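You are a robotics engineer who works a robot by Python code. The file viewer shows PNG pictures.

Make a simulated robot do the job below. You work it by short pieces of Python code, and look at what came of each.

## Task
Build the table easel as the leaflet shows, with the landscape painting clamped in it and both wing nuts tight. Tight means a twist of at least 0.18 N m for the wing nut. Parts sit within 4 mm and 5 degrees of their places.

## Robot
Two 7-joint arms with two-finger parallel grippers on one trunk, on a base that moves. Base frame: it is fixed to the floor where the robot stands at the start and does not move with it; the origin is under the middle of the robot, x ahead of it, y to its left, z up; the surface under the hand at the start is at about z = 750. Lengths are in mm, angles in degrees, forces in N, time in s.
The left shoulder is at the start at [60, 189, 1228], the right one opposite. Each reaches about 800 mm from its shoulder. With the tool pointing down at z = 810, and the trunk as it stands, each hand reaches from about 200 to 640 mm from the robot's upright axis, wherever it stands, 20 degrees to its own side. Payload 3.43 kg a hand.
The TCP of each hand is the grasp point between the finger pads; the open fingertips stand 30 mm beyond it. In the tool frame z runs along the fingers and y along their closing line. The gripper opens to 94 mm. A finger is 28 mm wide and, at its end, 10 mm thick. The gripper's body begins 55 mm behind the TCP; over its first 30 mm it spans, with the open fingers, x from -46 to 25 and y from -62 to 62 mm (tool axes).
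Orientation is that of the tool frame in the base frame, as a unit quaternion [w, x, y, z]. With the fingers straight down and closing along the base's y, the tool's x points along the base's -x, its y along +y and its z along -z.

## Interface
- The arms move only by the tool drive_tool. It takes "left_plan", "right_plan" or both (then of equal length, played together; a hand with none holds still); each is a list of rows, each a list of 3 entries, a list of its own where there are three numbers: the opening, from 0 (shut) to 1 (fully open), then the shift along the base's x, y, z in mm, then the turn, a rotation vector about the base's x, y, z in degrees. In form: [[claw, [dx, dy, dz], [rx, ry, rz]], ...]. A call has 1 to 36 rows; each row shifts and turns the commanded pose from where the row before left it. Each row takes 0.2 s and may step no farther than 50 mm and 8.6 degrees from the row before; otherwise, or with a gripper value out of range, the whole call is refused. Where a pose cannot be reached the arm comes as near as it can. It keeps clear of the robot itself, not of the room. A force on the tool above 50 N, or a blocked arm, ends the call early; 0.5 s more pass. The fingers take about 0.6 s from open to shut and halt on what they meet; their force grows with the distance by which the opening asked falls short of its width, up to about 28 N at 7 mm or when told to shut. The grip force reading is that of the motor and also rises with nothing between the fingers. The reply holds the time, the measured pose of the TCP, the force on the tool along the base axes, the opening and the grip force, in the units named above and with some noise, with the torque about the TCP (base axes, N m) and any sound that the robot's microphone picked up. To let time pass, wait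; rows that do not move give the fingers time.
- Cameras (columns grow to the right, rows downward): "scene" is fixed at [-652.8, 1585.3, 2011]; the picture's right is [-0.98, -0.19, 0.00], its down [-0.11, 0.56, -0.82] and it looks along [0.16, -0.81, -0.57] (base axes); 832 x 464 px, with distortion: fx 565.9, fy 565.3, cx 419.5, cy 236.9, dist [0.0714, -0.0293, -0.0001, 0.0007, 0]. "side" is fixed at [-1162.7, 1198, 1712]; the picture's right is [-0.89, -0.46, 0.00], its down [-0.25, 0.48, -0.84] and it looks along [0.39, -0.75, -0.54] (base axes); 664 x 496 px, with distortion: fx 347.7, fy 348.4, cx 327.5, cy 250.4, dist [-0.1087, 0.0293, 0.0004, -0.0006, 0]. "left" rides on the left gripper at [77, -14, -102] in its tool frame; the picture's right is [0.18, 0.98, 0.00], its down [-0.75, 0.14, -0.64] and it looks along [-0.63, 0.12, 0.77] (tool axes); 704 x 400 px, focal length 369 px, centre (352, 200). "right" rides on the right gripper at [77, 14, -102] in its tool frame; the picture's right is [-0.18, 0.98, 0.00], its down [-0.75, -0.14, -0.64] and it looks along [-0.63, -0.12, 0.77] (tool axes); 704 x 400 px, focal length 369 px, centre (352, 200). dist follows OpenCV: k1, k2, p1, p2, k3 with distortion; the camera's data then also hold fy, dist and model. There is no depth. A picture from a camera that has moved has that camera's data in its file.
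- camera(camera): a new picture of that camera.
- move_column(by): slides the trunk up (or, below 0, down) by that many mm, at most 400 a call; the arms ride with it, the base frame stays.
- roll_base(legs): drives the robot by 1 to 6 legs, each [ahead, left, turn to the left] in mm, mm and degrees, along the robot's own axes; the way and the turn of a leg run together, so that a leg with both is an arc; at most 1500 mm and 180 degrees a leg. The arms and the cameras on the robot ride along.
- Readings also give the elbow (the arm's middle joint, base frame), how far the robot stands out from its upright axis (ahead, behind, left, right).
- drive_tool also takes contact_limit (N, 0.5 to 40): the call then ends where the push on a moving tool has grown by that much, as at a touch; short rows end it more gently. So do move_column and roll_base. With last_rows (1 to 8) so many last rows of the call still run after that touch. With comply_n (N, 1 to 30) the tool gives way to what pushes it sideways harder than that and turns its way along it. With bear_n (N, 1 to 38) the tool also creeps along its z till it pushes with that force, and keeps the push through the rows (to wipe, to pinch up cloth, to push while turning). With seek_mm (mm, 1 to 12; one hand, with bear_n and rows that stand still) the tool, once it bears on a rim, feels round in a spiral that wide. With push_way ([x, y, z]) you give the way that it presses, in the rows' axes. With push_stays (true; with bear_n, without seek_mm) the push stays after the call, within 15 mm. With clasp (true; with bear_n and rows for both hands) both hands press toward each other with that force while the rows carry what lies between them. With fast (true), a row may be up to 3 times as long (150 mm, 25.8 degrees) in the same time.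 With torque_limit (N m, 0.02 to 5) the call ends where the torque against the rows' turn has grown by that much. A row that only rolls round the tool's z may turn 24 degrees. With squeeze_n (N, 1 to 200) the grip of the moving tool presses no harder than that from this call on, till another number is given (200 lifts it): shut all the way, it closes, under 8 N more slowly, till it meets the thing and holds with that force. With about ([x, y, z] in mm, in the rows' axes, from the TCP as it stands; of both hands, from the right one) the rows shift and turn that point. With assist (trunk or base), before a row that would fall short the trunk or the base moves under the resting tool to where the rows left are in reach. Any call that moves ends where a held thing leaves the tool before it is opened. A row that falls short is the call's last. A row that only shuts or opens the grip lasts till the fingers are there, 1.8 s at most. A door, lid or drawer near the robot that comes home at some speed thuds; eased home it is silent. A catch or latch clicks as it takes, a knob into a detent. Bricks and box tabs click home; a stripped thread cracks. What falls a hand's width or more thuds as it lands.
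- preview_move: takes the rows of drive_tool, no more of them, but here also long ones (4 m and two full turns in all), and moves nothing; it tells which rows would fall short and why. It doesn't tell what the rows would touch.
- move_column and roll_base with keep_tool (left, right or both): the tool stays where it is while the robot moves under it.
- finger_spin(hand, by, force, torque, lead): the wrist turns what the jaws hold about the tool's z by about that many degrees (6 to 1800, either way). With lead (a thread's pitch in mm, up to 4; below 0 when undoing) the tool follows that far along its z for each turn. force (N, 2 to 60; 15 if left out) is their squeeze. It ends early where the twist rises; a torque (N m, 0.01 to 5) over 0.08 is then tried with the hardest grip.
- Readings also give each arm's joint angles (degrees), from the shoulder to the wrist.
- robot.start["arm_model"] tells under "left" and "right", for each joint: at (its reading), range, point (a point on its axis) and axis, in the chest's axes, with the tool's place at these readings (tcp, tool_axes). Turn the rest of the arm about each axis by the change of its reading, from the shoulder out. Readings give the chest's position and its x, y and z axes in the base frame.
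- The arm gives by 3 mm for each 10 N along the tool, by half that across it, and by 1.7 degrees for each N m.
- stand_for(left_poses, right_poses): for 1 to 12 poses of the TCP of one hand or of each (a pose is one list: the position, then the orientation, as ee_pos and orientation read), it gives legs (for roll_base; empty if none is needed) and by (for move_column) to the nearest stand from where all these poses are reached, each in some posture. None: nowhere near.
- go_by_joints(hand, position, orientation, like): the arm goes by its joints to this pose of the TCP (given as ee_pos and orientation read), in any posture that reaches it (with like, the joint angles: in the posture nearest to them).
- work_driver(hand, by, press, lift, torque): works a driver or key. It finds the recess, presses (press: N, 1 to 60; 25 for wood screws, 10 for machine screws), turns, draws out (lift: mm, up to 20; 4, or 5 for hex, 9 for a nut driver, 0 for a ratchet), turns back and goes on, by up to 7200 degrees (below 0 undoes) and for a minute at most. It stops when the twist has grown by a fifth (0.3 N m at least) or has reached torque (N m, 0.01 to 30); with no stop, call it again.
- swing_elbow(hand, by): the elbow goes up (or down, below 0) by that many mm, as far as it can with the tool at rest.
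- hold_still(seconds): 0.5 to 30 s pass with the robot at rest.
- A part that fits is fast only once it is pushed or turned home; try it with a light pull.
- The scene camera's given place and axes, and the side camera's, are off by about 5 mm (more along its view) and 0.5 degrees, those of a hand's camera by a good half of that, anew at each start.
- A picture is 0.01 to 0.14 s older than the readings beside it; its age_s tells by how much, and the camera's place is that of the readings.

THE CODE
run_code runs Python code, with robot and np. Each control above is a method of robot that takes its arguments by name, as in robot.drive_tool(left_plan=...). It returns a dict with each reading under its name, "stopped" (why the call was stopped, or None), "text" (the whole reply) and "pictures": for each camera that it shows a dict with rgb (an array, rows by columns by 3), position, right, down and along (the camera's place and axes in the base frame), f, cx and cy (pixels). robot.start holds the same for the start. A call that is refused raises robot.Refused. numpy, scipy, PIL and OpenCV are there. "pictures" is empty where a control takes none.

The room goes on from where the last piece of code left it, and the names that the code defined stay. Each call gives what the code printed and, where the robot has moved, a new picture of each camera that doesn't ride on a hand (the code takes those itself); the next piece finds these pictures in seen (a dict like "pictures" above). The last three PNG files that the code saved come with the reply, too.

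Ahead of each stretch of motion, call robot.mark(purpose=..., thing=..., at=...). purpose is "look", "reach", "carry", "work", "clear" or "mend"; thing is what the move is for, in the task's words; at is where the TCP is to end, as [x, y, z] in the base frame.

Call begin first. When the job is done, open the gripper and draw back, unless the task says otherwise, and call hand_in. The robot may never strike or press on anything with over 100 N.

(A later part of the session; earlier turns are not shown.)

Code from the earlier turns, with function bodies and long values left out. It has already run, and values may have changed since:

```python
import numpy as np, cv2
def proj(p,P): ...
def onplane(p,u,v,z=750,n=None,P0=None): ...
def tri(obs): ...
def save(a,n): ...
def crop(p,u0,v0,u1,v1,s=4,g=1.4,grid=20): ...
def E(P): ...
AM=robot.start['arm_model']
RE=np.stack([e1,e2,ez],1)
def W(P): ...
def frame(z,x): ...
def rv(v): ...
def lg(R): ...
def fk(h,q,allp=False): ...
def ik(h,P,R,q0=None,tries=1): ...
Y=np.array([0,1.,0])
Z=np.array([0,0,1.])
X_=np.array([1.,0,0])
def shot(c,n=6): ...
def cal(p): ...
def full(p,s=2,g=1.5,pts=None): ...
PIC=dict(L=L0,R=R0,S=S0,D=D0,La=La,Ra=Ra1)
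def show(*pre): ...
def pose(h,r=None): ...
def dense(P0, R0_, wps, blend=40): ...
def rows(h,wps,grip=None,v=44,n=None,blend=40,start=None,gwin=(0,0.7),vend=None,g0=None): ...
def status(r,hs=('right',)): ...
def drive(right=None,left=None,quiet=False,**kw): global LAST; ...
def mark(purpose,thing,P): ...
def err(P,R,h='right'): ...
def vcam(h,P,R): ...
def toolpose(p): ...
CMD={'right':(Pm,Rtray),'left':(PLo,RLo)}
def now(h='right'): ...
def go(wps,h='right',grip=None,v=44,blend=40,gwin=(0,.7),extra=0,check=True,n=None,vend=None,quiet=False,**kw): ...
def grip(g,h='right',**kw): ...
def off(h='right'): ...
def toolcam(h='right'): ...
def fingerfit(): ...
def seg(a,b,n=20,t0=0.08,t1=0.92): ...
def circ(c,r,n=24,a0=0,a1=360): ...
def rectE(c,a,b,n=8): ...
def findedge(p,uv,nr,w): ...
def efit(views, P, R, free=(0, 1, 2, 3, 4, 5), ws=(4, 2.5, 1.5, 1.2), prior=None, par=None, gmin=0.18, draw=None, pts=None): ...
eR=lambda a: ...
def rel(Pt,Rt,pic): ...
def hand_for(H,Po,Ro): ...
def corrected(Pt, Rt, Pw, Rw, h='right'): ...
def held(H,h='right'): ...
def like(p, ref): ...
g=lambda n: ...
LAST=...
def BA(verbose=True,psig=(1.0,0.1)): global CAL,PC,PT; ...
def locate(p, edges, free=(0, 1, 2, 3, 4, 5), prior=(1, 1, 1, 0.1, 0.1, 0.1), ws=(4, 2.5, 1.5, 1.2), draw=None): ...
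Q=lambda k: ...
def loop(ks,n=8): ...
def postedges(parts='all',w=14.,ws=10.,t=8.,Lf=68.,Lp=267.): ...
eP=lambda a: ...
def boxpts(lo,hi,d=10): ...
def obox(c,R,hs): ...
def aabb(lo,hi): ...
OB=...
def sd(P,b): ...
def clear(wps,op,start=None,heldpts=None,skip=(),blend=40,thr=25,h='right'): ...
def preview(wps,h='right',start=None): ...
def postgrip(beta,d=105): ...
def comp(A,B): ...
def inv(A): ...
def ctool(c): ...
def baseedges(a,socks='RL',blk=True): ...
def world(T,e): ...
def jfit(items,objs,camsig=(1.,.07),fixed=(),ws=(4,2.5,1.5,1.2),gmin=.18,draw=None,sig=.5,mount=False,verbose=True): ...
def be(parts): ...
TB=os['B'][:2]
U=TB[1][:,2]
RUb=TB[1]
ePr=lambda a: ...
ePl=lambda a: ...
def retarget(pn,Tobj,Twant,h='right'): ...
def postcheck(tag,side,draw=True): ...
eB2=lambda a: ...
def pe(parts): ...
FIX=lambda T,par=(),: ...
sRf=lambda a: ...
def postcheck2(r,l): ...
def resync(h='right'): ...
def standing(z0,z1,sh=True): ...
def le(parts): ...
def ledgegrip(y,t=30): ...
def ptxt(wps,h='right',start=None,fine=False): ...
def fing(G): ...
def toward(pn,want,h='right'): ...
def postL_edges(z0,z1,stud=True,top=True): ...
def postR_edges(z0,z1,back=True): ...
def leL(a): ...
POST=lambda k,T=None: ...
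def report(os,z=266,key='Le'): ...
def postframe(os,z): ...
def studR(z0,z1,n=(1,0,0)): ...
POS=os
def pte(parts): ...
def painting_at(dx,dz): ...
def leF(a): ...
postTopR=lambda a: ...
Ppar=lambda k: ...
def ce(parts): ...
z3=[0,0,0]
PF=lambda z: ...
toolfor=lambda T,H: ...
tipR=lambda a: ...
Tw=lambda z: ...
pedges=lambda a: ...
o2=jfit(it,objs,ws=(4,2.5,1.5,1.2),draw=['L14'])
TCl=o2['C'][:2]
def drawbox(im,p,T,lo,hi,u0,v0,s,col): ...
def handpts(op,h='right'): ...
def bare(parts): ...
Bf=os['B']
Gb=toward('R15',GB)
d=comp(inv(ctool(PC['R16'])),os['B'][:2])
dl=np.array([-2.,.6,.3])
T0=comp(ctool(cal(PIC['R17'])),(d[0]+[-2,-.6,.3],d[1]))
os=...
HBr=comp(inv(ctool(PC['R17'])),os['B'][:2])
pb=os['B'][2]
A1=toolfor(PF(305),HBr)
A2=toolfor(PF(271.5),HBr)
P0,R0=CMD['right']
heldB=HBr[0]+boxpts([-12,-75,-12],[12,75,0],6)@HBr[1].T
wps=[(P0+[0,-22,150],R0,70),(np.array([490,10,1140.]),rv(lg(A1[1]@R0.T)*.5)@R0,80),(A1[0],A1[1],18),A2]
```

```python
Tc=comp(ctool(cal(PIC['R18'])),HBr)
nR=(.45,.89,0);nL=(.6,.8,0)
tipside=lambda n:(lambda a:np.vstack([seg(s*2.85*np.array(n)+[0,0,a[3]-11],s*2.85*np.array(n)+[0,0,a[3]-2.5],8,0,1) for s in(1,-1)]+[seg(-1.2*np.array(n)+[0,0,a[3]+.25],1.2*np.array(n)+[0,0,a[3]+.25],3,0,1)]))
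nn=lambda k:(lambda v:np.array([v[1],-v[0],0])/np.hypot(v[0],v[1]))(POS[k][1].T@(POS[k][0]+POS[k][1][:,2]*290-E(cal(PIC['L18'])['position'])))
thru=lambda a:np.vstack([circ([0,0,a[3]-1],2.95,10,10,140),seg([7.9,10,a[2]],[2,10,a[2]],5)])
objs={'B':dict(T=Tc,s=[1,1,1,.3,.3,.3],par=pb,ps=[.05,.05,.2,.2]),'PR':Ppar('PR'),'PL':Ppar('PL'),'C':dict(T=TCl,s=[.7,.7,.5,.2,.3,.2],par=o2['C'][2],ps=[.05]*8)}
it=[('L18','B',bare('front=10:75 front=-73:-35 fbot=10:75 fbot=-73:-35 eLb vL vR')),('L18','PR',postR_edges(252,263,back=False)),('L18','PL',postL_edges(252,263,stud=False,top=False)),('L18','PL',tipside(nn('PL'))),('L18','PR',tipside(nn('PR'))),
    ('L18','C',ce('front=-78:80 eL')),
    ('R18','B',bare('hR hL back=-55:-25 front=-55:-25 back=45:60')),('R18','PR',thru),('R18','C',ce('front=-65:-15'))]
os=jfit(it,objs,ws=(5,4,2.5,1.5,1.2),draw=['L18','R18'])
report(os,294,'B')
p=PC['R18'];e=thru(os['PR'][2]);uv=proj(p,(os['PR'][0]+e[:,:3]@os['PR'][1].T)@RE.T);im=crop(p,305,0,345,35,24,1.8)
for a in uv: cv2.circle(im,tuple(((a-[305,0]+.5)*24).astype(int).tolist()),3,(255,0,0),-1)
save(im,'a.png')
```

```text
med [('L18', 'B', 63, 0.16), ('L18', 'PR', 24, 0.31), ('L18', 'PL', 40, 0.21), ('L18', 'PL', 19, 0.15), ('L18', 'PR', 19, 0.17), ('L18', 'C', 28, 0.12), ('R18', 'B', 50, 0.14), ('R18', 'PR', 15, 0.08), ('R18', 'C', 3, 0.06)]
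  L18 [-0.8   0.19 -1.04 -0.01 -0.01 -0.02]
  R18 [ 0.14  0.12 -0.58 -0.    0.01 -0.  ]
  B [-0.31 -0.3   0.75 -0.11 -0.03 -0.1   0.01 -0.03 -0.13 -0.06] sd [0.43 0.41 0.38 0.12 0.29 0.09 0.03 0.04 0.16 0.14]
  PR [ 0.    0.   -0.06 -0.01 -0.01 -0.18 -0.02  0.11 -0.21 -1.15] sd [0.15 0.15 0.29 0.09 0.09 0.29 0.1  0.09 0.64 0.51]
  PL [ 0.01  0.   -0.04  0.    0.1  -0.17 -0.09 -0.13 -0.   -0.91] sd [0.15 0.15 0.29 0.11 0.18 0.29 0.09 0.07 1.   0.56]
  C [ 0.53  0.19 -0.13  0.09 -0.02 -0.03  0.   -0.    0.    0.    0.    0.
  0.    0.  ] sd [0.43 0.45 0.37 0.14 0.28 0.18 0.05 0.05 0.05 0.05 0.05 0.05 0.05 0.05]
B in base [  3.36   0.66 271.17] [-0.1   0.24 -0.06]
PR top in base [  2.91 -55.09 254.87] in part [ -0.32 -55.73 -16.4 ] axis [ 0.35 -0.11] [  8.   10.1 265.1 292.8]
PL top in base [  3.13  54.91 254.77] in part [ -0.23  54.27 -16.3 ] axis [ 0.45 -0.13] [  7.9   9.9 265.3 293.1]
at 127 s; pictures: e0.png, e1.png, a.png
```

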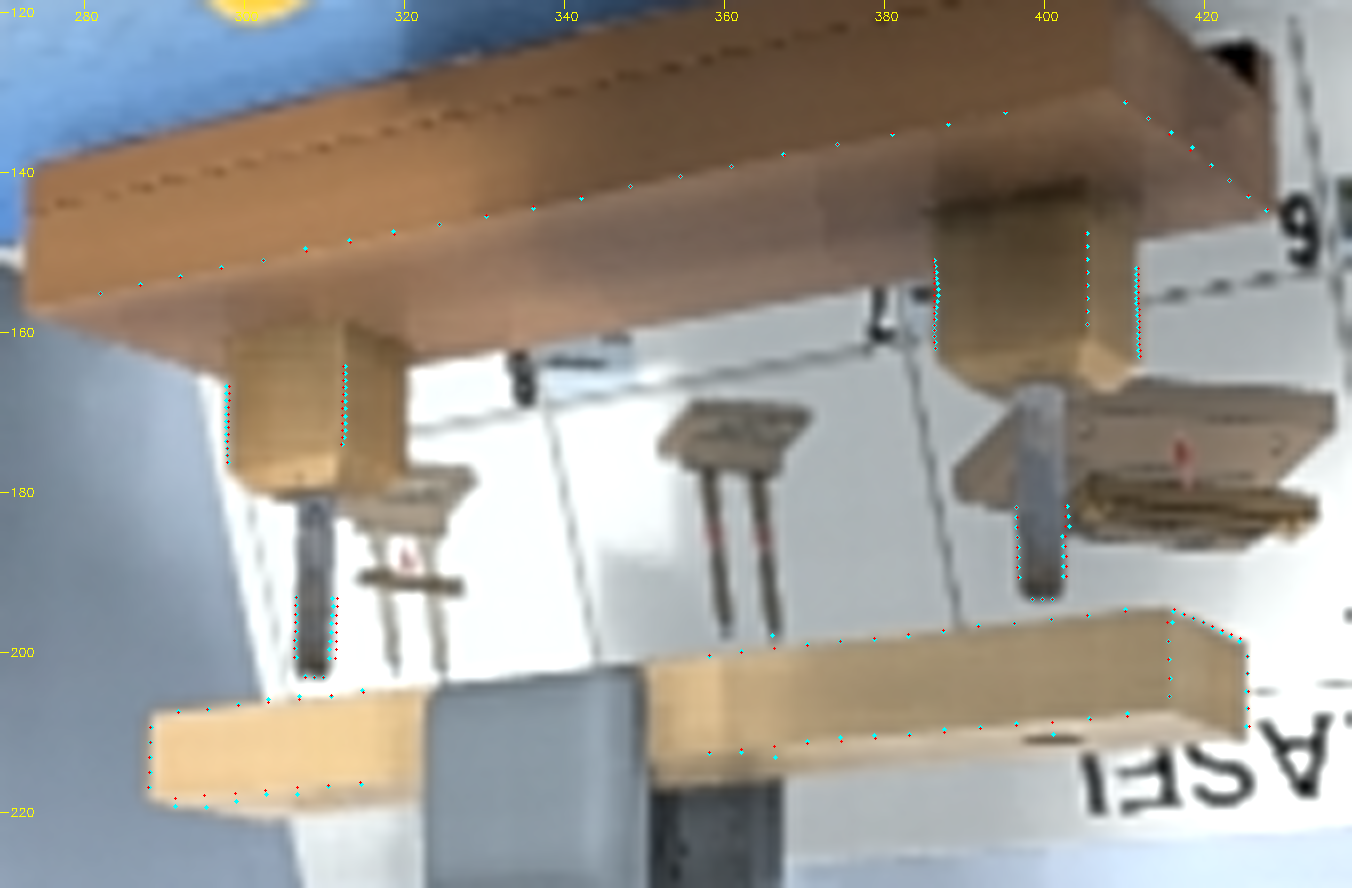

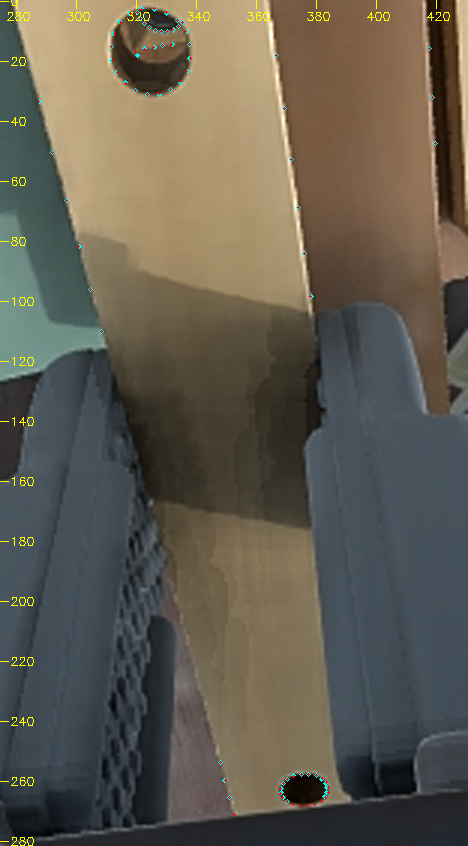

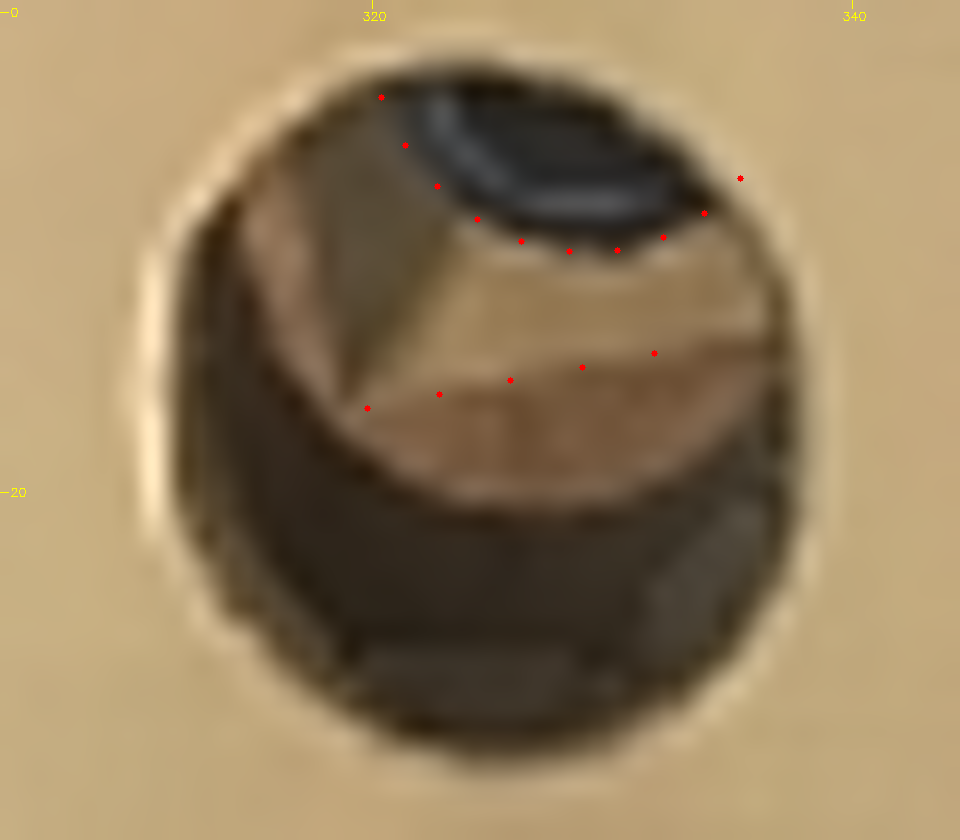

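```python
os18=os
Tw=lambda z:postframe(os18,z)
B1=retarget('R18',os['B'][:2],Tw(268.5));B2=retarget('R18',os['B'][:2],Tw(238.5))
print(B1[0]-CMD['right'][0],lg(B1[1]@CMD['right'][1].T))
mark('carry','top bar',B2[0]+2.5*U)
r=go([(B1[0],B1[1],1),B2],v=3.5,contact_limit=5,extra=2)
print(RUb.T@(comp(now('right'),HBr)[0]-TB[0]))
PIC['R19']=shot('right',8);PIC['L19']=shot('left',10)
save(crop(PIC['L19'],265,130,445,240,8),'b.png');save(full(PIC['R19']),'c.png')
```

```text
[-0.52141351 -0.80021949 -2.71908619] [ 0.10990501  0.40267647 -0.0818853 ]
t 130.6 stopped: stopped in row 14 (right hand): the force on the tool changed by as much as was asked; the commanded pose now lies on the row's line, as far along as the tool got
right P [ 531.5  235.7 1081.1] z [-0.176 -0.003 -0.984] x [-0.001 -1.     0.003] F [ 0.4  0.2 -1.1] T [ 0.01  0.01 -0.01] open 22.7 26.7 q [-12.5, 37.1, 29.0, 84.5, 10.9, 37.5, -56.8]
chest z 1343.3 right joints allow a turn about the tool's z of: [230.0, -110.0] stopped in row 14 (right hand): the force on the tool changed by as much as was asked; the commanded pose now lies on the row's line, as far along as the tool got
[  2.8645309    0.55938414 240.58728249]
at 131 s; pictures: scene, side, b.png, c.png
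```

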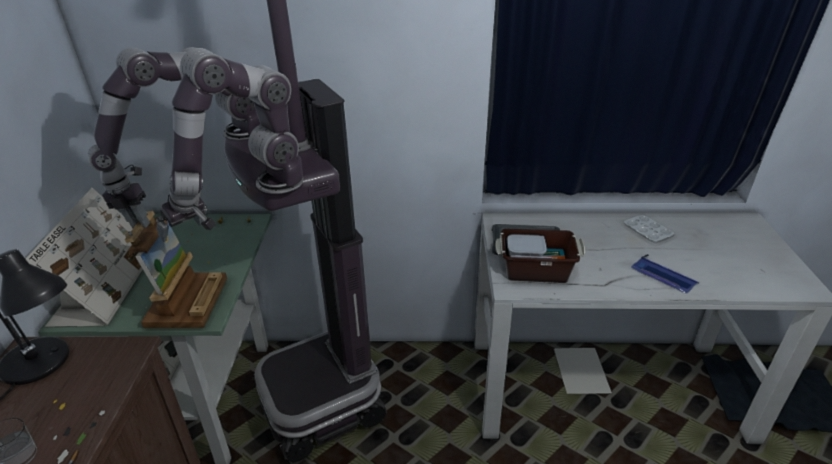

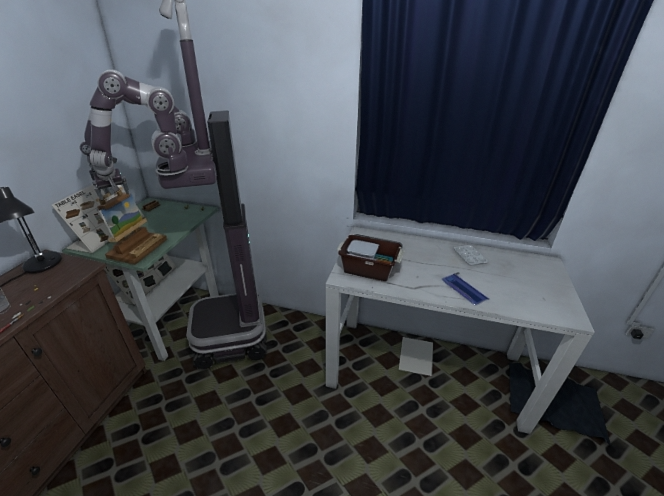

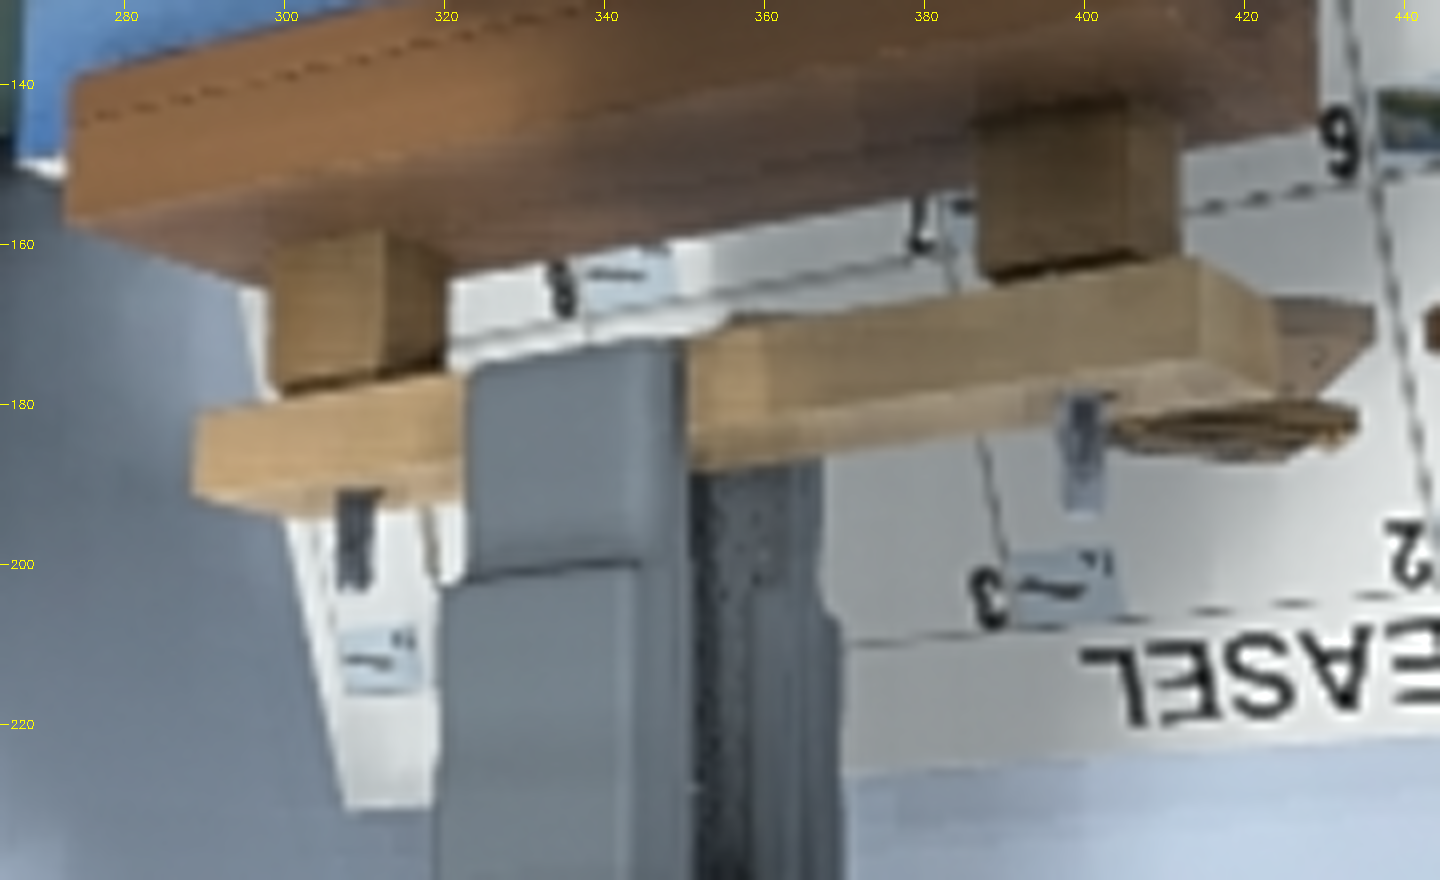

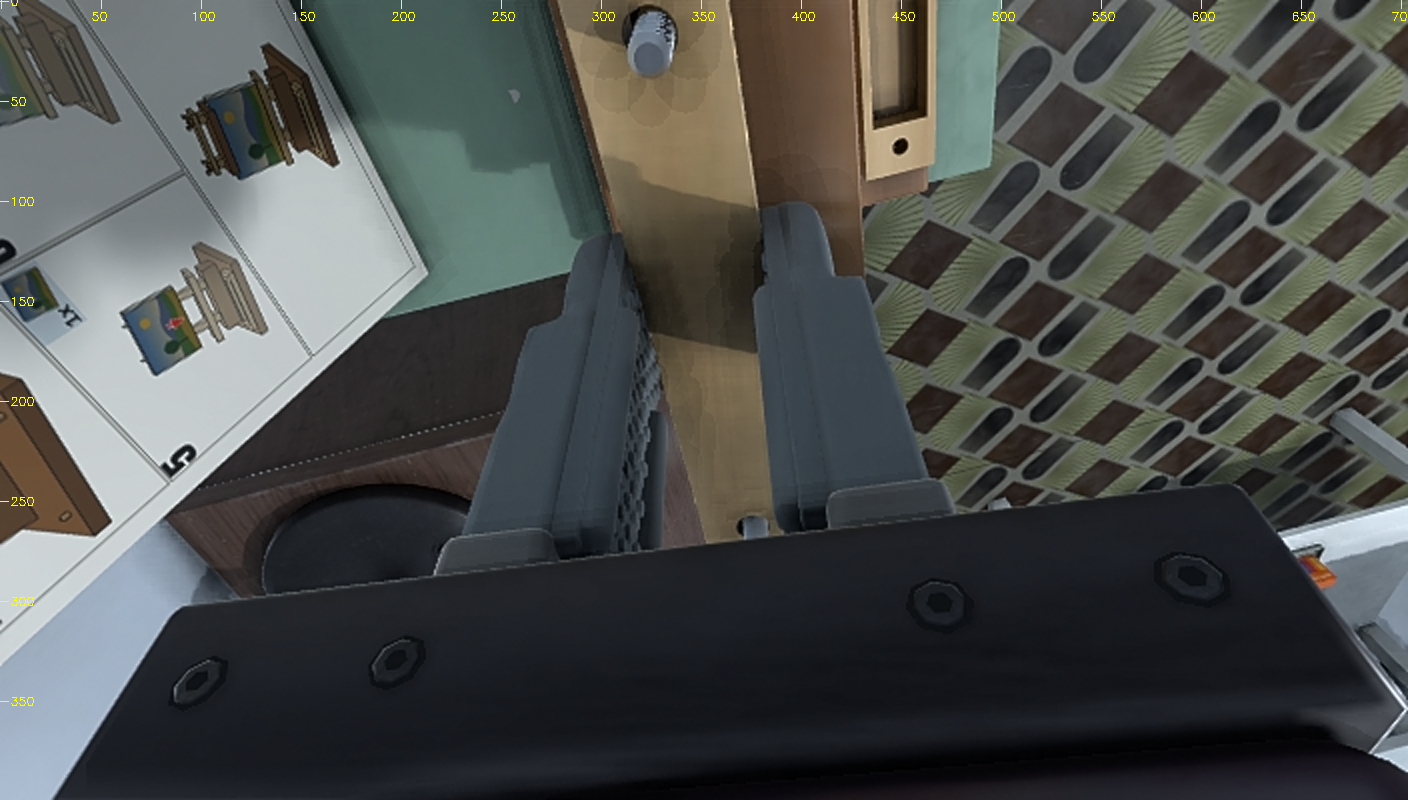

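```python
print(LAST['text'])
save(np.hstack([crop(PIC['L19'],60,5,100,45,16,1.8),crop(PIC['L19'],125,40,165,80,16,1.8)]),'a.png')
print(list(PIC.keys()))
```

```text
time: 130.6
left_ee_pos: [257.4, 430.8, 1152.0]
left_orientation: [0.267, 0.252, 0.927, -0.072]
left_contact_force: [-0.4, -0.1, 0.6]
left_mean force: [0.37, -0.18, -0.2]
left_torque: [0.02, -0.01, -0.01]
left_opening: 93.9
left_grasp_force: 0.0
left_joint angles: [12.5, -4.0, 54.6, 112.8, 71.0, 34.0, -149.7]
left_elbow: [92.8, 394.3, 1576.8]
right_ee_pos: [478.2, 330.7, 1081.1]
right_orientation: [0.069, 0.767, -0.636, -0.055]
right_contact_force: [0.3, 0.3, -1.1]
right_mean force: [0.32, -0.06, 4.5]
right_torque: [0.01, 0.01, -0.01]
right_opening: 22.7
right_grasp_force: 26.7
right_joint angles: [-12.5, 37.1, 29.0, 84.5, 10.9, 37.5, -56.8]
right_elbow: [413.1, 205.8, 1501.8]
right joints allow a turn about the tool's z of: [230.0, -110.0]
trunk travel left (down, up): [-915.0, 75.0]
robot x, y, heading: [94.6, 109.9, 40.7]
stands out: [514.0, 253.0, 295.0, 267.0]
chest position: [92.3, 108.9, 1343.3]
chest axes: [[0.7615, 0.6481, -0.0016], [-0.6481, 0.7615, -0.0004], [0.001, 0.0013, 1.0]]
stopped in row 14 (right hand): the force on the tool changed by as much as was asked; the commanded pose now lies on the row's line, as far along as the tool got
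['L', 'R', 'S', 'D', 'La', 'Ra', 'Lb', 'Rb', 'Rc', 'Rd', 'Lc', 'Rd2', 'Re', 'Le', 'Rf', 'Lf', 'Rg', 'Lg', 'Rh', 'Lh', 'Ri', 'Rj', 'Rk', 'Lk', 'Rl', 'Ll', 'Rm', 'Lm', 'Rn', 'Ln', 'Ro', 'Rp', 'Rq', 'Lq', 'Rr', 'Lr', 'Rs', 'Ls', 'Rt', 'Ru', 'Rv', 'Rw', 'Rx', 'Ry', 'Ly', 'Rz', 'Lz', 'R1', 'L1', 'R2', 'L2', 'R3', 'L3', 'R4', 'R5', 'R6', 'R7', 'L7', 'R8', 'L8', 'R9', 'L9', 'S9', 'R10', 'L10', 'R11', 'R12', 'R13', 'L13', 'R14', 'L14', 'R15', 'L15', 'R16', 'R17', 'R18', 'L18', 'R19', 'L19']
at 131 s; pictures: a.png
```

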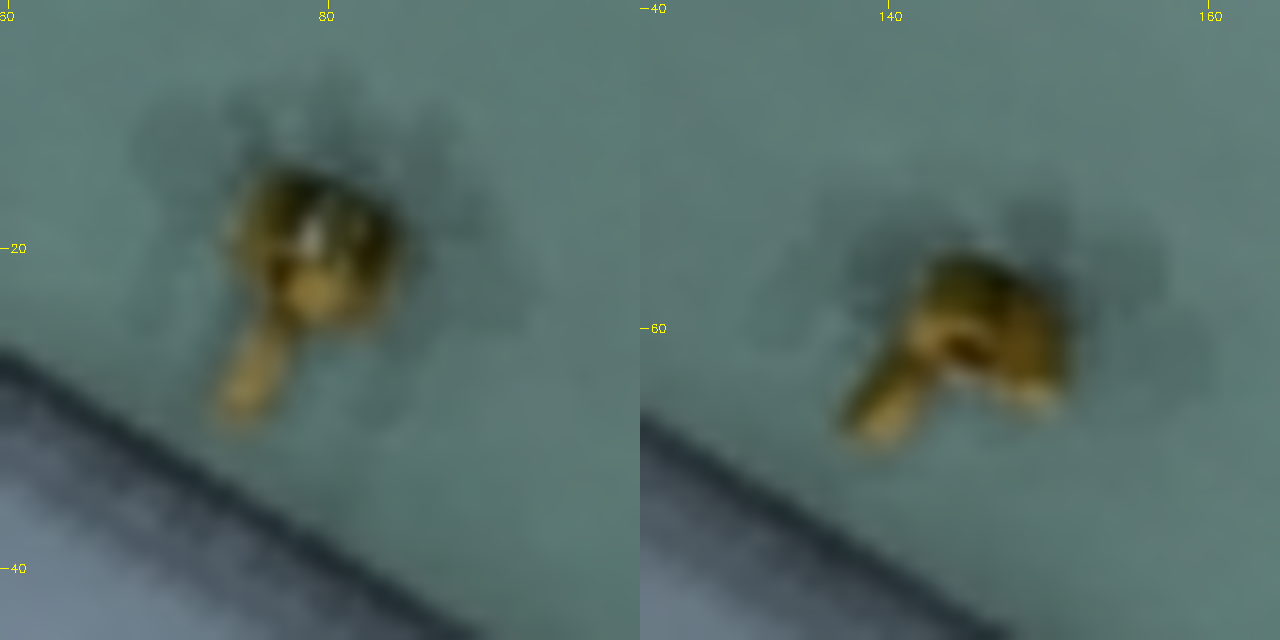

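```python
def chest(r=None,z=None):
    r=r or LAST;C=np.array(r['chest position'],float);A=np.array(r['chest axes']).T
    if z: C[2]=z
    return RE.T@C,RE.T@A
def armpts(q,z=None,h='right'):
    C,A=chest(z=z);P,R,pts=fk(h,q,True);return np.array([C+A@p for p in pts]+[C+A@P])
print(armpts([58.6,58.3,77.7,57.2,0.9,-13,-120.4],1316.6).round(0))
print(AM['right']['range'])
def ikE(T,q0,z=None,h='right'):
    C,A=chest(z=z);return ik(h,A.T@(T[0]-C),A.T@T[1],q0)
for P,yaw in(([498,-245.5,786],-10),([385,-253,786],15)):
    T=(np.array(P,float),frame(-Z,rv([0,0,yaw])@Y))
    for q0 in([58.6,58.3,77.7,57.2,0.9,-13,60],[20,50,90,40,50,0,60]):
        q,e,m=ikE(T,q0,1316);print(q.round(0),round(e,2),armpts(q,1316)[[3,5]].round(0).tolist())
c=cal(PIC['L19'])
for uv in[(78.5,19),(145.5,59)]: print(E(onplane(c,*uv,z=755)))
for k in PIC:
    if PIC[k]['cam']=='right':
        c=cal(PIC[k]);o=[]
        for P in([385,-253,760],[498,-245.5,760]):
            d=W(np.array(P,float))-c['position'];uv=proj(c,[W(np.array(P,float))])[0]
            if d@c['along']>0 and 5<uv[0]<700 and 5<uv[1]<300: o.append((P[0],uv.round(0).tolist(),round(np.linalg.norm(d))))
        if o: print(k,o)
```

```text
[[ 255.  -46. 1217.]
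 [ 255.  -46. 1317.]
 [ 374. -111. 1400.]
 [ 448. -153. 1262.]
 [ 461. -159. 1170.]
 [ 424. -139.  991.]
 [ 423. -139.  921.]
 [ 423. -139.  786.]]
[[-129.0, 129.0], [-18.0, 155.0], [-26.0, 95.0], [2.0, 147.0], [-164.0, 164.0], [-115.0, 55.0], [-172.0, 172.0]]
[69. 67. 59. 49.  0.  5. 60.] 0.0 [[452.0, -207.0, 1257.0], [498.0, -245.0, 991.0]]
[69. 66. 62. 45.  0.  7. 60.] 0.0 [[447.0, -204.0, 1256.0], [498.0, -245.0, 991.0]]
[88. 61. 69. 56. -0. -6. 17.] 0.0 [[382.0, -248.0, 1264.0], [385.0, -253.0, 991.0]]
[88. 58. 78. 46. -0. -2. 17.] 0.0 [[372.0, -232.0, 1263.0], [385.0, -253.0, 991.0]]
[ 381.9 -248.6  755. ]
[ 494.5 -240.6  755. ]
R [(385, [294.0, 82.0], 480), (498, [335.0, 154.0], 522)]
Rn [(385, [407.0, 166.0], 320), (498, [549.0, 143.0], 336)]
Ro [(385, [417.0, 214.0], 309), (498, [565.0, 191.0], 327)]
Rp [(385, [415.0, 214.0], 309), (498, [563.0, 192.0], 327)]
at 131 s; pictures: none, as the robot has not moved
```

```python
ims=[]
for k,uvs in(('Ro',[(417,214),(565,191)]),('R',[(294,82),(335,154)])):
    ims.append(np.hstack([crop(PIC[k],u-25,v-20,u+25,v+20,14,1.8,10) for u,v in uvs]))
save(np.vstack(ims),'a.png')
for k in('Ro','R'): print(k,E(cal(PIC[k])['position']),ctool(cal(PIC[k]))[1].round(2))
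```

```text
Ro [370.4  49.4 821.8] [[ 0.01  1.   -0.  ]
 [ 0.81 -0.01 -0.59]
 [-0.59  0.   -0.81]]
R [ 247.1 -122.9 1200.6] [[-0.98  0.19 -0.  ]
 [ 0.19  0.98 -0.  ]
 [ 0.   -0.   -1.  ]]
at 131 s; pictures: a.png
```

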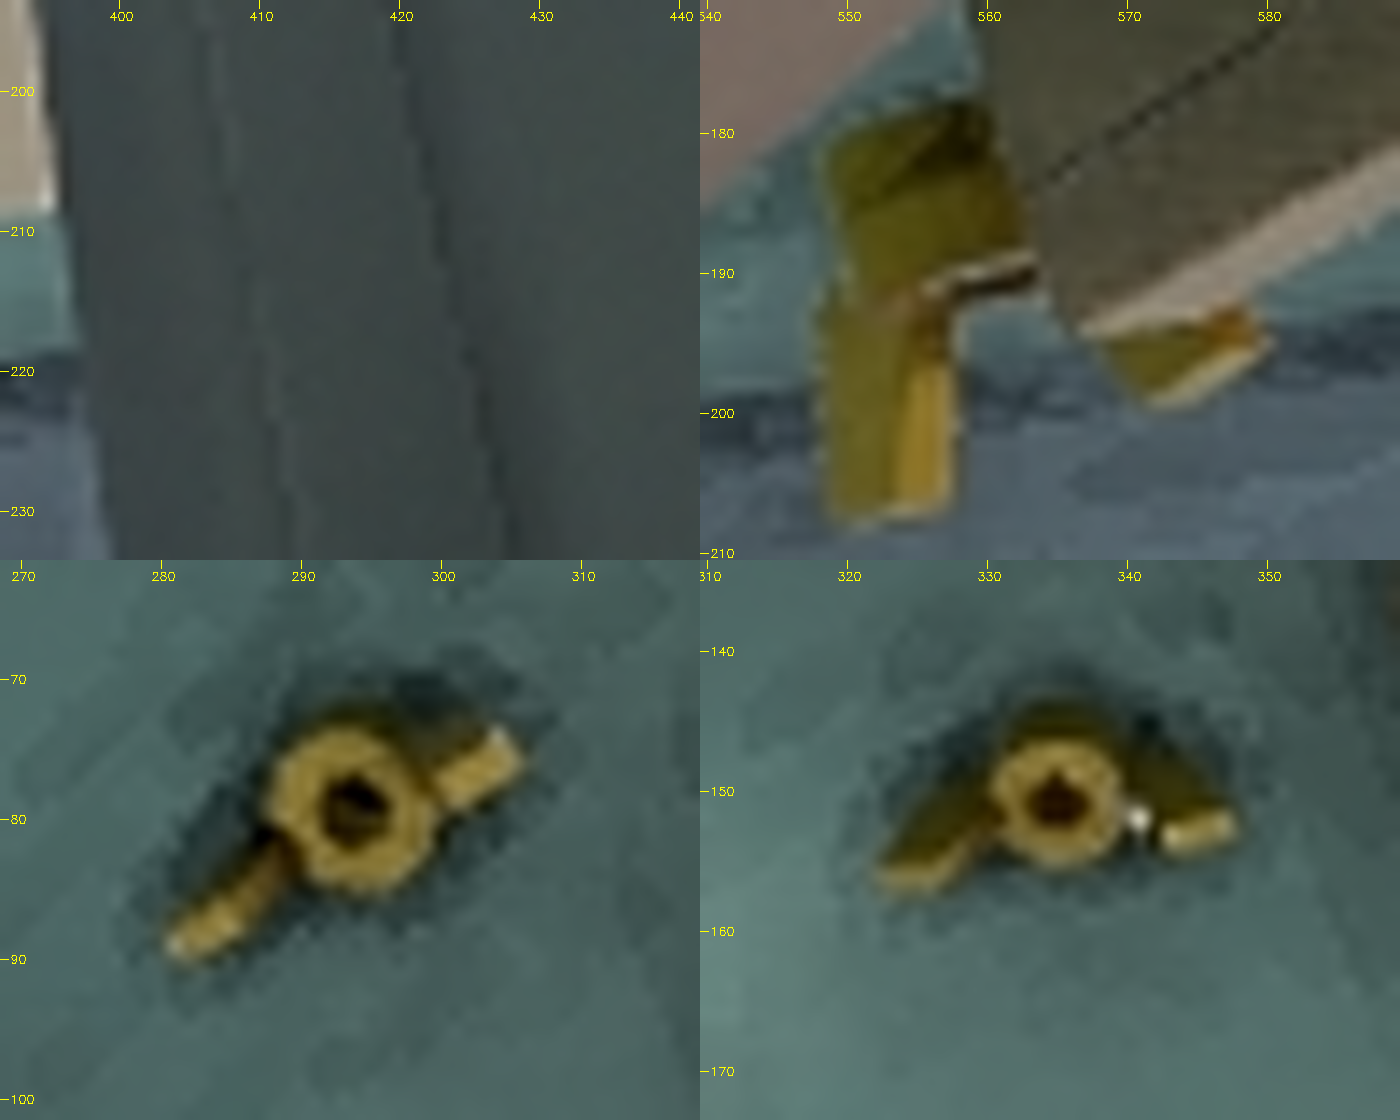

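```python
cR=cal(PIC['R']);cL=cal(PIC['L19']);cO=cal(PIC['Ro'])
for nm,obs in(('n1 hole',[(cR,293.7,79.5),(cL,78.3,21.8)]),('n2 hole',[(cR,335,150.8),(cL,145,61.3),(cO,560.5,190.7)]),
    ('n2 farwing',[(cR,324.3,156),(cL,139,66.5),(cO,553.5,207.3)]),('n2 nearwing',[(cR,345.3,152.7),(cL,149,64.3),(cO,576,197.3)]),
    ('n1 farwing',[(cR,283,88),(cL,74.5,30)]),('n1 nearwing',[(cR,303,77),(cL,79.5,23)])):
    X,e=tri(obs);print(nm,E(X).round(1),e)
for z in(760,):
    print(E(onplane(cR,293.7,79.5,z=z)),E(onplane(cR,335,150.8,z=z)))
for a,b in(((283,88),(303,77)),((324.3,156),(345.3,152.7))):
    A=E(onplane(cR,*a,z=770));B=E(onplane(cR,*b,z=770));print(A,B,np.degrees(np.arctan2(-(B-A)[0],(B-A)[1])),np.linalg.norm(B-A))
```

```text
n1 hole [ 383.3 -252.2  757.5] [[0.2, 0.5], [-0.4, -0.3]]
n2 hole [ 494.9 -243.8  758.7] [[0.3, 0.4], [-0.7, -0.1], [0.7, -0.9]]
n2 farwing [ 492.7 -258.1  767.7] [[0.7, 0.5], [-1.2, -0.0], [0.7, -1.5]]
n2 nearwing [ 497.5 -229.2  768.4] [[0.3, 0.5], [-0.6, -0.3], [0.4, -0.6]]
n1 farwing [ 385.6 -266.5  766.5] [[0.3, 0.8], [-0.5, -0.5]]
n1 nearwing [ 381.8 -237.6  767.4] [[0.3, 0.8], [-0.5, -0.5]]
[ 381.9 -251.4  760. ] [ 493.4 -243.6  760. ]
[ 383.6 -265.3  770. ] [ 380.  -236.8  770. ] 7.199233638367692 28.72646863086377
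[ 490.3 -257.9  770. ] [ 495.7 -228.9  770. ] -10.548065418142093 29.498474536829836
at 131 s; pictures: none, as the robot has not moved
```

```python
Tbar=comp(now('right'),HBr);Tbar=postframe(os18,240.8)
OB['barup']=obox(Tbar[0]+Tbar[1]@[0,0,-6],Tbar[1],[12,75,6])
OB['nut1']=obox([383,-252,760],rv([0,0,7.3]),[7,18,10]);OB['nut2']=obox([495,-244,760],rv([0,0,-10]),[7,18,10])
xd=lambda a:np.array([np.cos(np.radians(a)),np.sin(np.radians(a)),0])
resync();P0,R0=CMD['right']
GN=(np.array([495,-244,782.]),frame(-Z,xd(80)))
HN=(GN[0]+[0,6,42],GN[1])
for m1,m2 in(([505,70,1120],[495,-190,930]),([520,60,1110],[500,-170,920])):
    wps=[(P0+U*55,R0,30),(np.array(m1,float),frame(-Z-.08*X_,xd(200)),90),(np.array(m2,float),frame(-Z,xd(100)),70),(HN[0]+[0,0,35],HN[1],25),HN]
    print(ptxt(wps+[GN],fine=True),len(rows('right',wps,start=CMD['right'],v=49)));clear(wps+[GN],34,thr=40,skip=('table',))
cS=cal(PIC['S9']);print(E(tri([(cS,15,265),(cal(PIC['L19']),690,268)])[0]))
```

```text
every row is in reach 26
clearance {'fingers-painting': (36.7, 0.0), 'fingers-postL': (37.9, 0.0), 'fingers-postR': (24.9, 0.0), 'fingers-studR': (24.3, 0.16), 'fingers-clampup': (23.3, 0.0), 'fingers-barup': (3.9, 0.0), 'body-wall': (18.8, 1.0), 'fingers-nut2': (9.6, 0.98)}
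every row is in reach 26
clearance {'fingers-painting': (36.7, 0.0), 'fingers-postL': (37.9, 0.0), 'fingers-postR': (24.9, 0.0), 'fingers-studR': (19.8, 0.18), 'fingers-clampup': (23.3, 0.0), 'fingers-barup': (3.9, 0.0), 'body-wall': (18.8, 1.0), 'fingers-nut2': (9.6, 0.98)}
[ 700.7  521.9 1118.8]
at 131 s; pictures: scene, side
```

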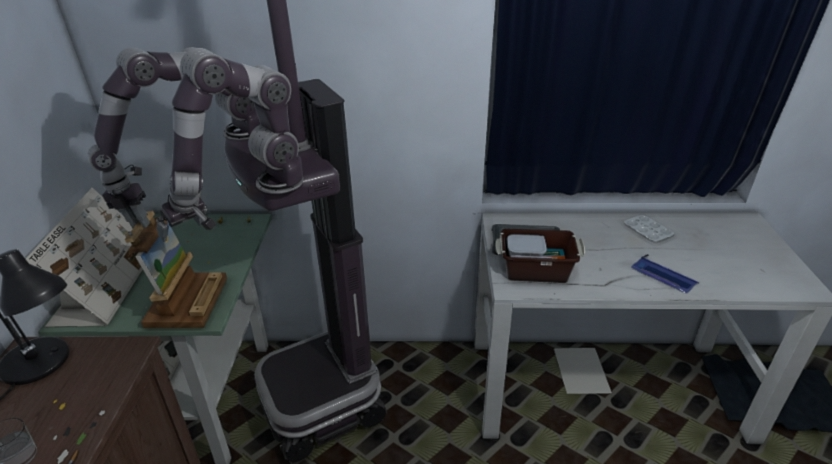

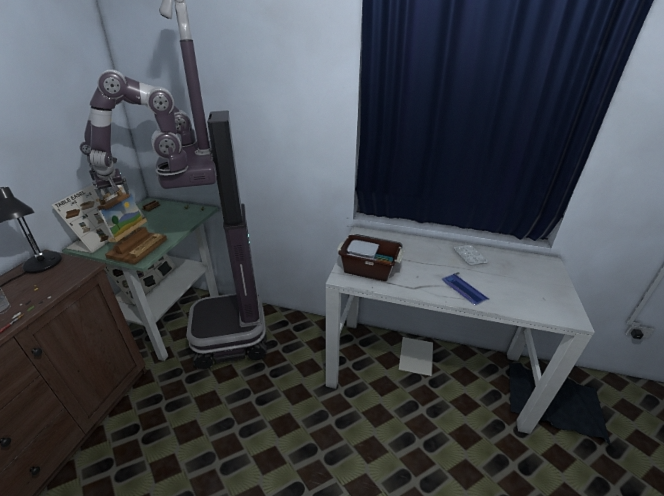

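```python
HN=(GN[0]+[0,15,42],GN[1])
wps=[(P0+U*58,R0,30),(np.array([505,70,1125.]),frame(-Z-.08*X_,xd(200)),90),(np.array([495,-180,930.]),frame(-Z,xd(100)),70),(HN[0]+[0,8,35],HN[1],25),HN]
mark('clear','top bar',P0+U*58)
r=grip(36/94,quiet=True)
mark('reach','wing nut',GN[0])
r=go(wps,v=48,vend=3,extra=1)
off();print('elbow',E(np.array(r['right_elbow'])))
PIC['R20']=shot('right',8);PIC['L20']=shot('left',10)
save(full(PIC['R20']),'a.png');save(full(PIC['L20']),'b.png')
uv=proj(cal(PIC['R20']),[W(np.array([495,-244,760.]))])[0].astype(int)
save(crop(PIC['R20'],uv[0]-45,uv[1]-50,uv[0]+45,uv[1]+55,10,1.8,10),'c.png')
```

```text
t 137.8 stopped: None
right P [ 492.6 -229.7  824.2] z [-0.004 -0.005 -1.   ] x [ 0.171  0.985 -0.006] F [ 0.2 -0.1  0.3] T [-0.04  0.01  0.  ] open 35.6 0.1 q [67.3, 66.1, 52.7, 61.7, 38.5, -0.6, 23.8]
chest z 1343.7 right joints allow a turn about the tool's z of: [270.0, -360.0]
now [ 493.36 -230.67  823.62] off [-1.64 -1.67 -0.38] [-0.29  0.26  0.12]
elbow [ 467.6 -205.3 1301.6]
at 138 s; pictures: scene, side, a.png, b.png, c.png
```

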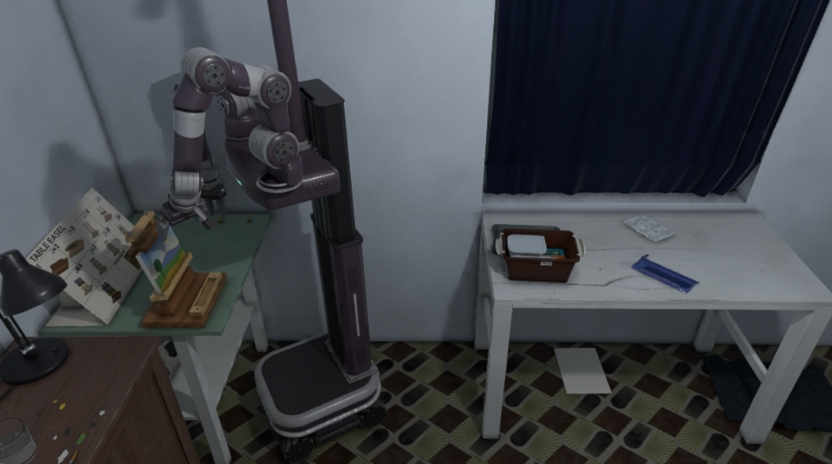

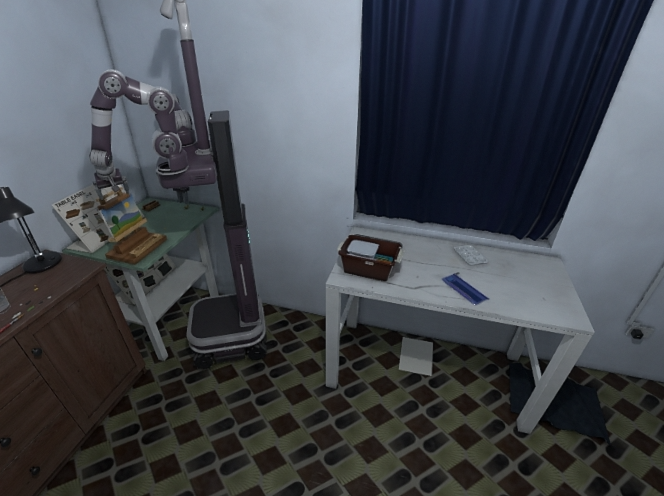

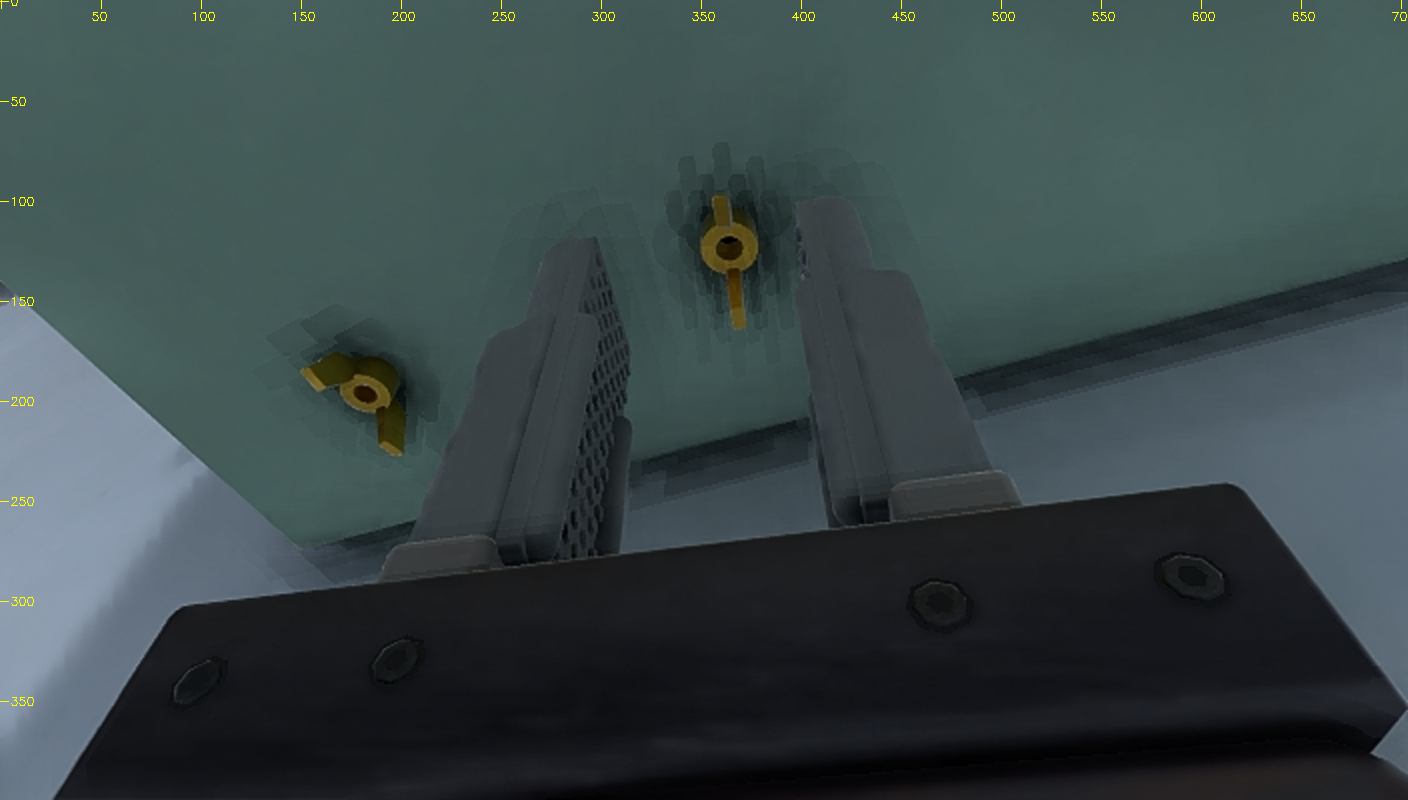

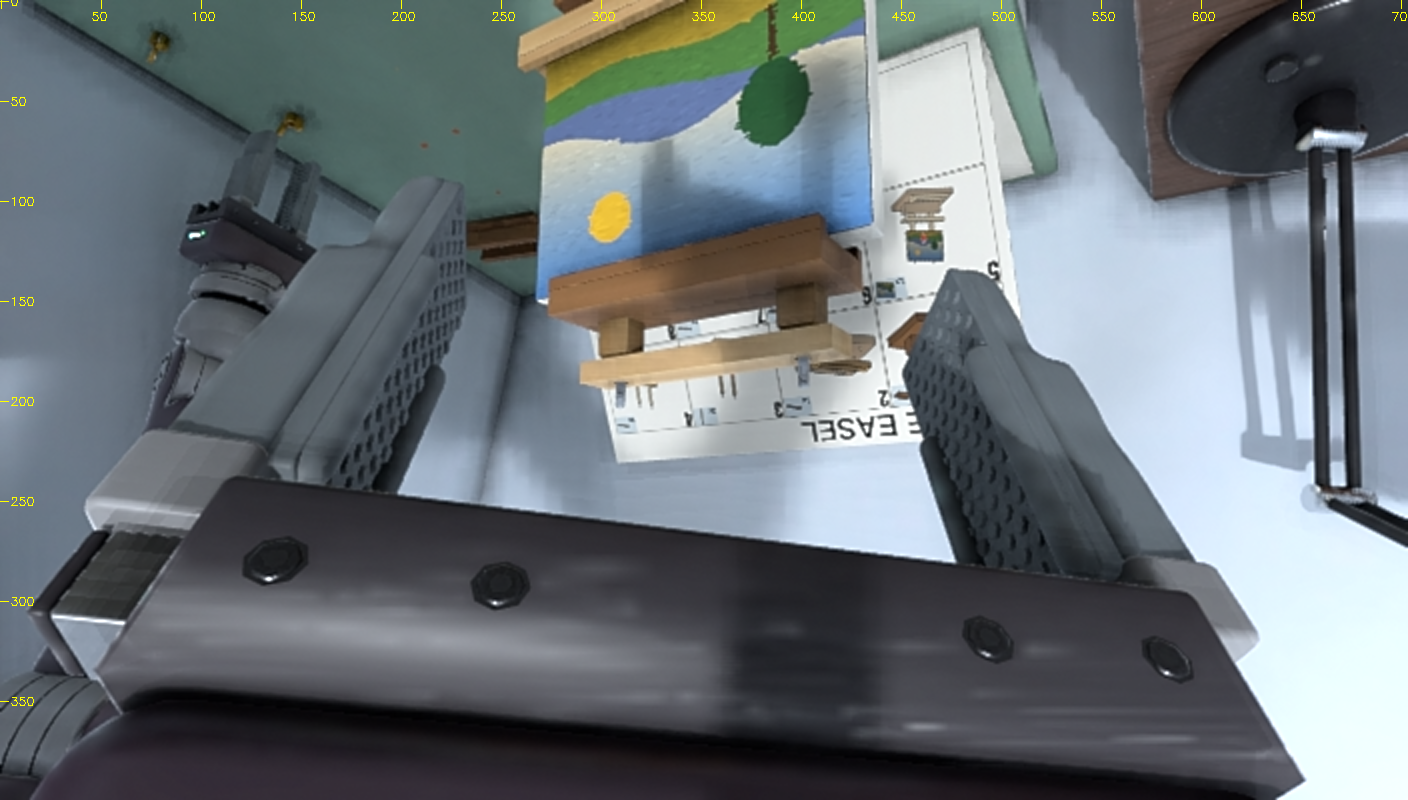

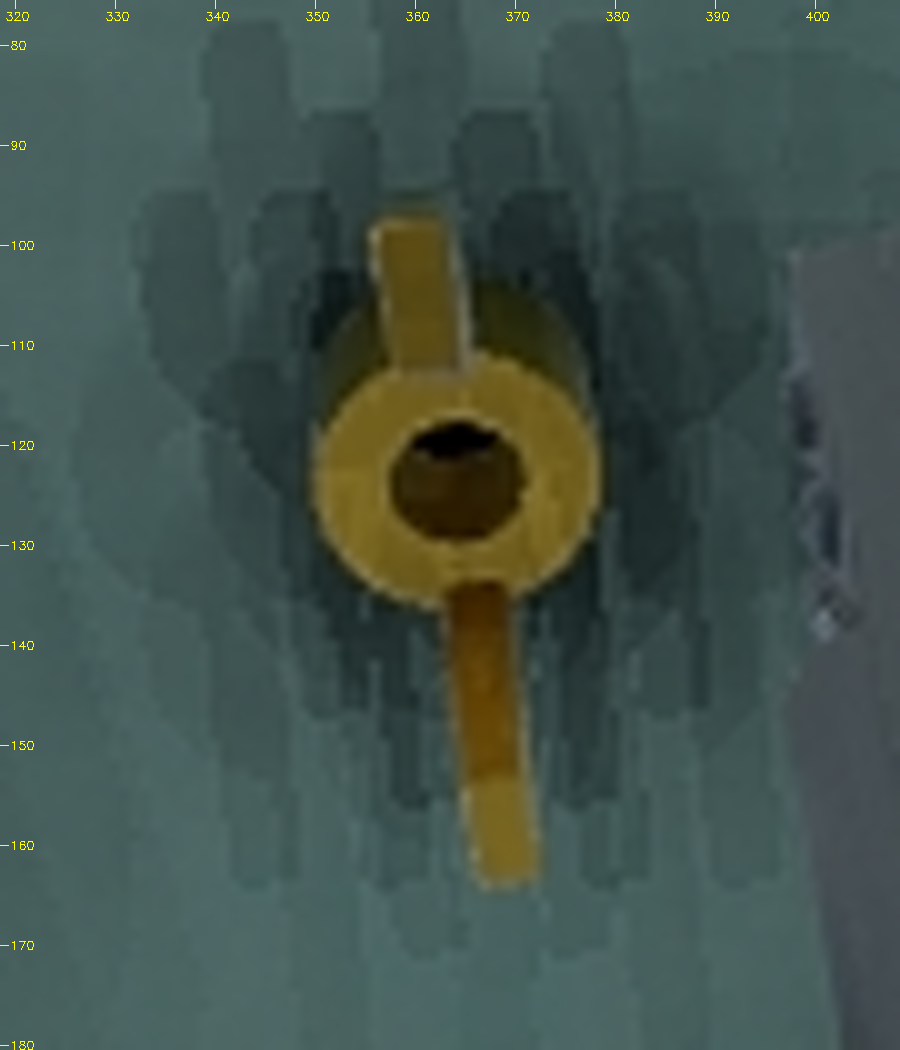

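```python
save(crop(PIC['R20'],140,165,215,235,14,2.0,10),'a.png')
c=cal(PIC['R20'])
print(E(onplane(c,364.3,123.5,z=758.5)),E(onplane(c,182.3,196.2,z=758.5)))
def nute(parts):
    def fn(a):
        Rb,rh,h,t,x1,z1,x2,z2=a;e=[]
        for s in parts.split():
            k,_,rg=s.partition('=');a0,a1=(map(float,rg.split(':')) if rg else (0,360));n=max(3,int((a1-a0)/14))
            if k=='hole': e.append(circ([0,0,h],rh,n,a0,a1))
            if k=='top': e.append(circ([0,0,h],Rb,n,a0,a1))
            if k=='bot': e.append(circ([0,0,0],Rb,n,a0,a1))
            if k in('wp','wm'):
                g=1 if k=='wp' else -1
                e+=[seg([g*x1,y,z1],[g*x2,y,z2],6,.15,.85) for y in(t,-t)]+[seg([g*x,-t,z],[g*x,t,z],3,.25,.75) for x,z in((x1,z1),(x2,z2))]
        return np.vstack(e)
    return fn
for a in[(368,153.3),(369.2,164),(360.7,112.7),(359.5,97.5)]:
    print(a,(rv([0,0,-80])@(E(onplane(c,*a,n=W(xd(170)),P0=onplane(c,364.3,123.5,z=758.5)))-E(onplane(c,364.3,123.5,z=758.5)))).round(1))
```

```text
[ 495.  -243.3  758.5] [ 382.6 -251.1  758.5]
(368, 153.3) [-9.5  0.1 12.3]
(369.2, 164) [-12.2  -0.   17.5]
(360.7, 112.7) [12.2  0.  12.4]
(359.5, 97.5) [14.4  0.   1.7]
at 138 s; pictures: a.png
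```

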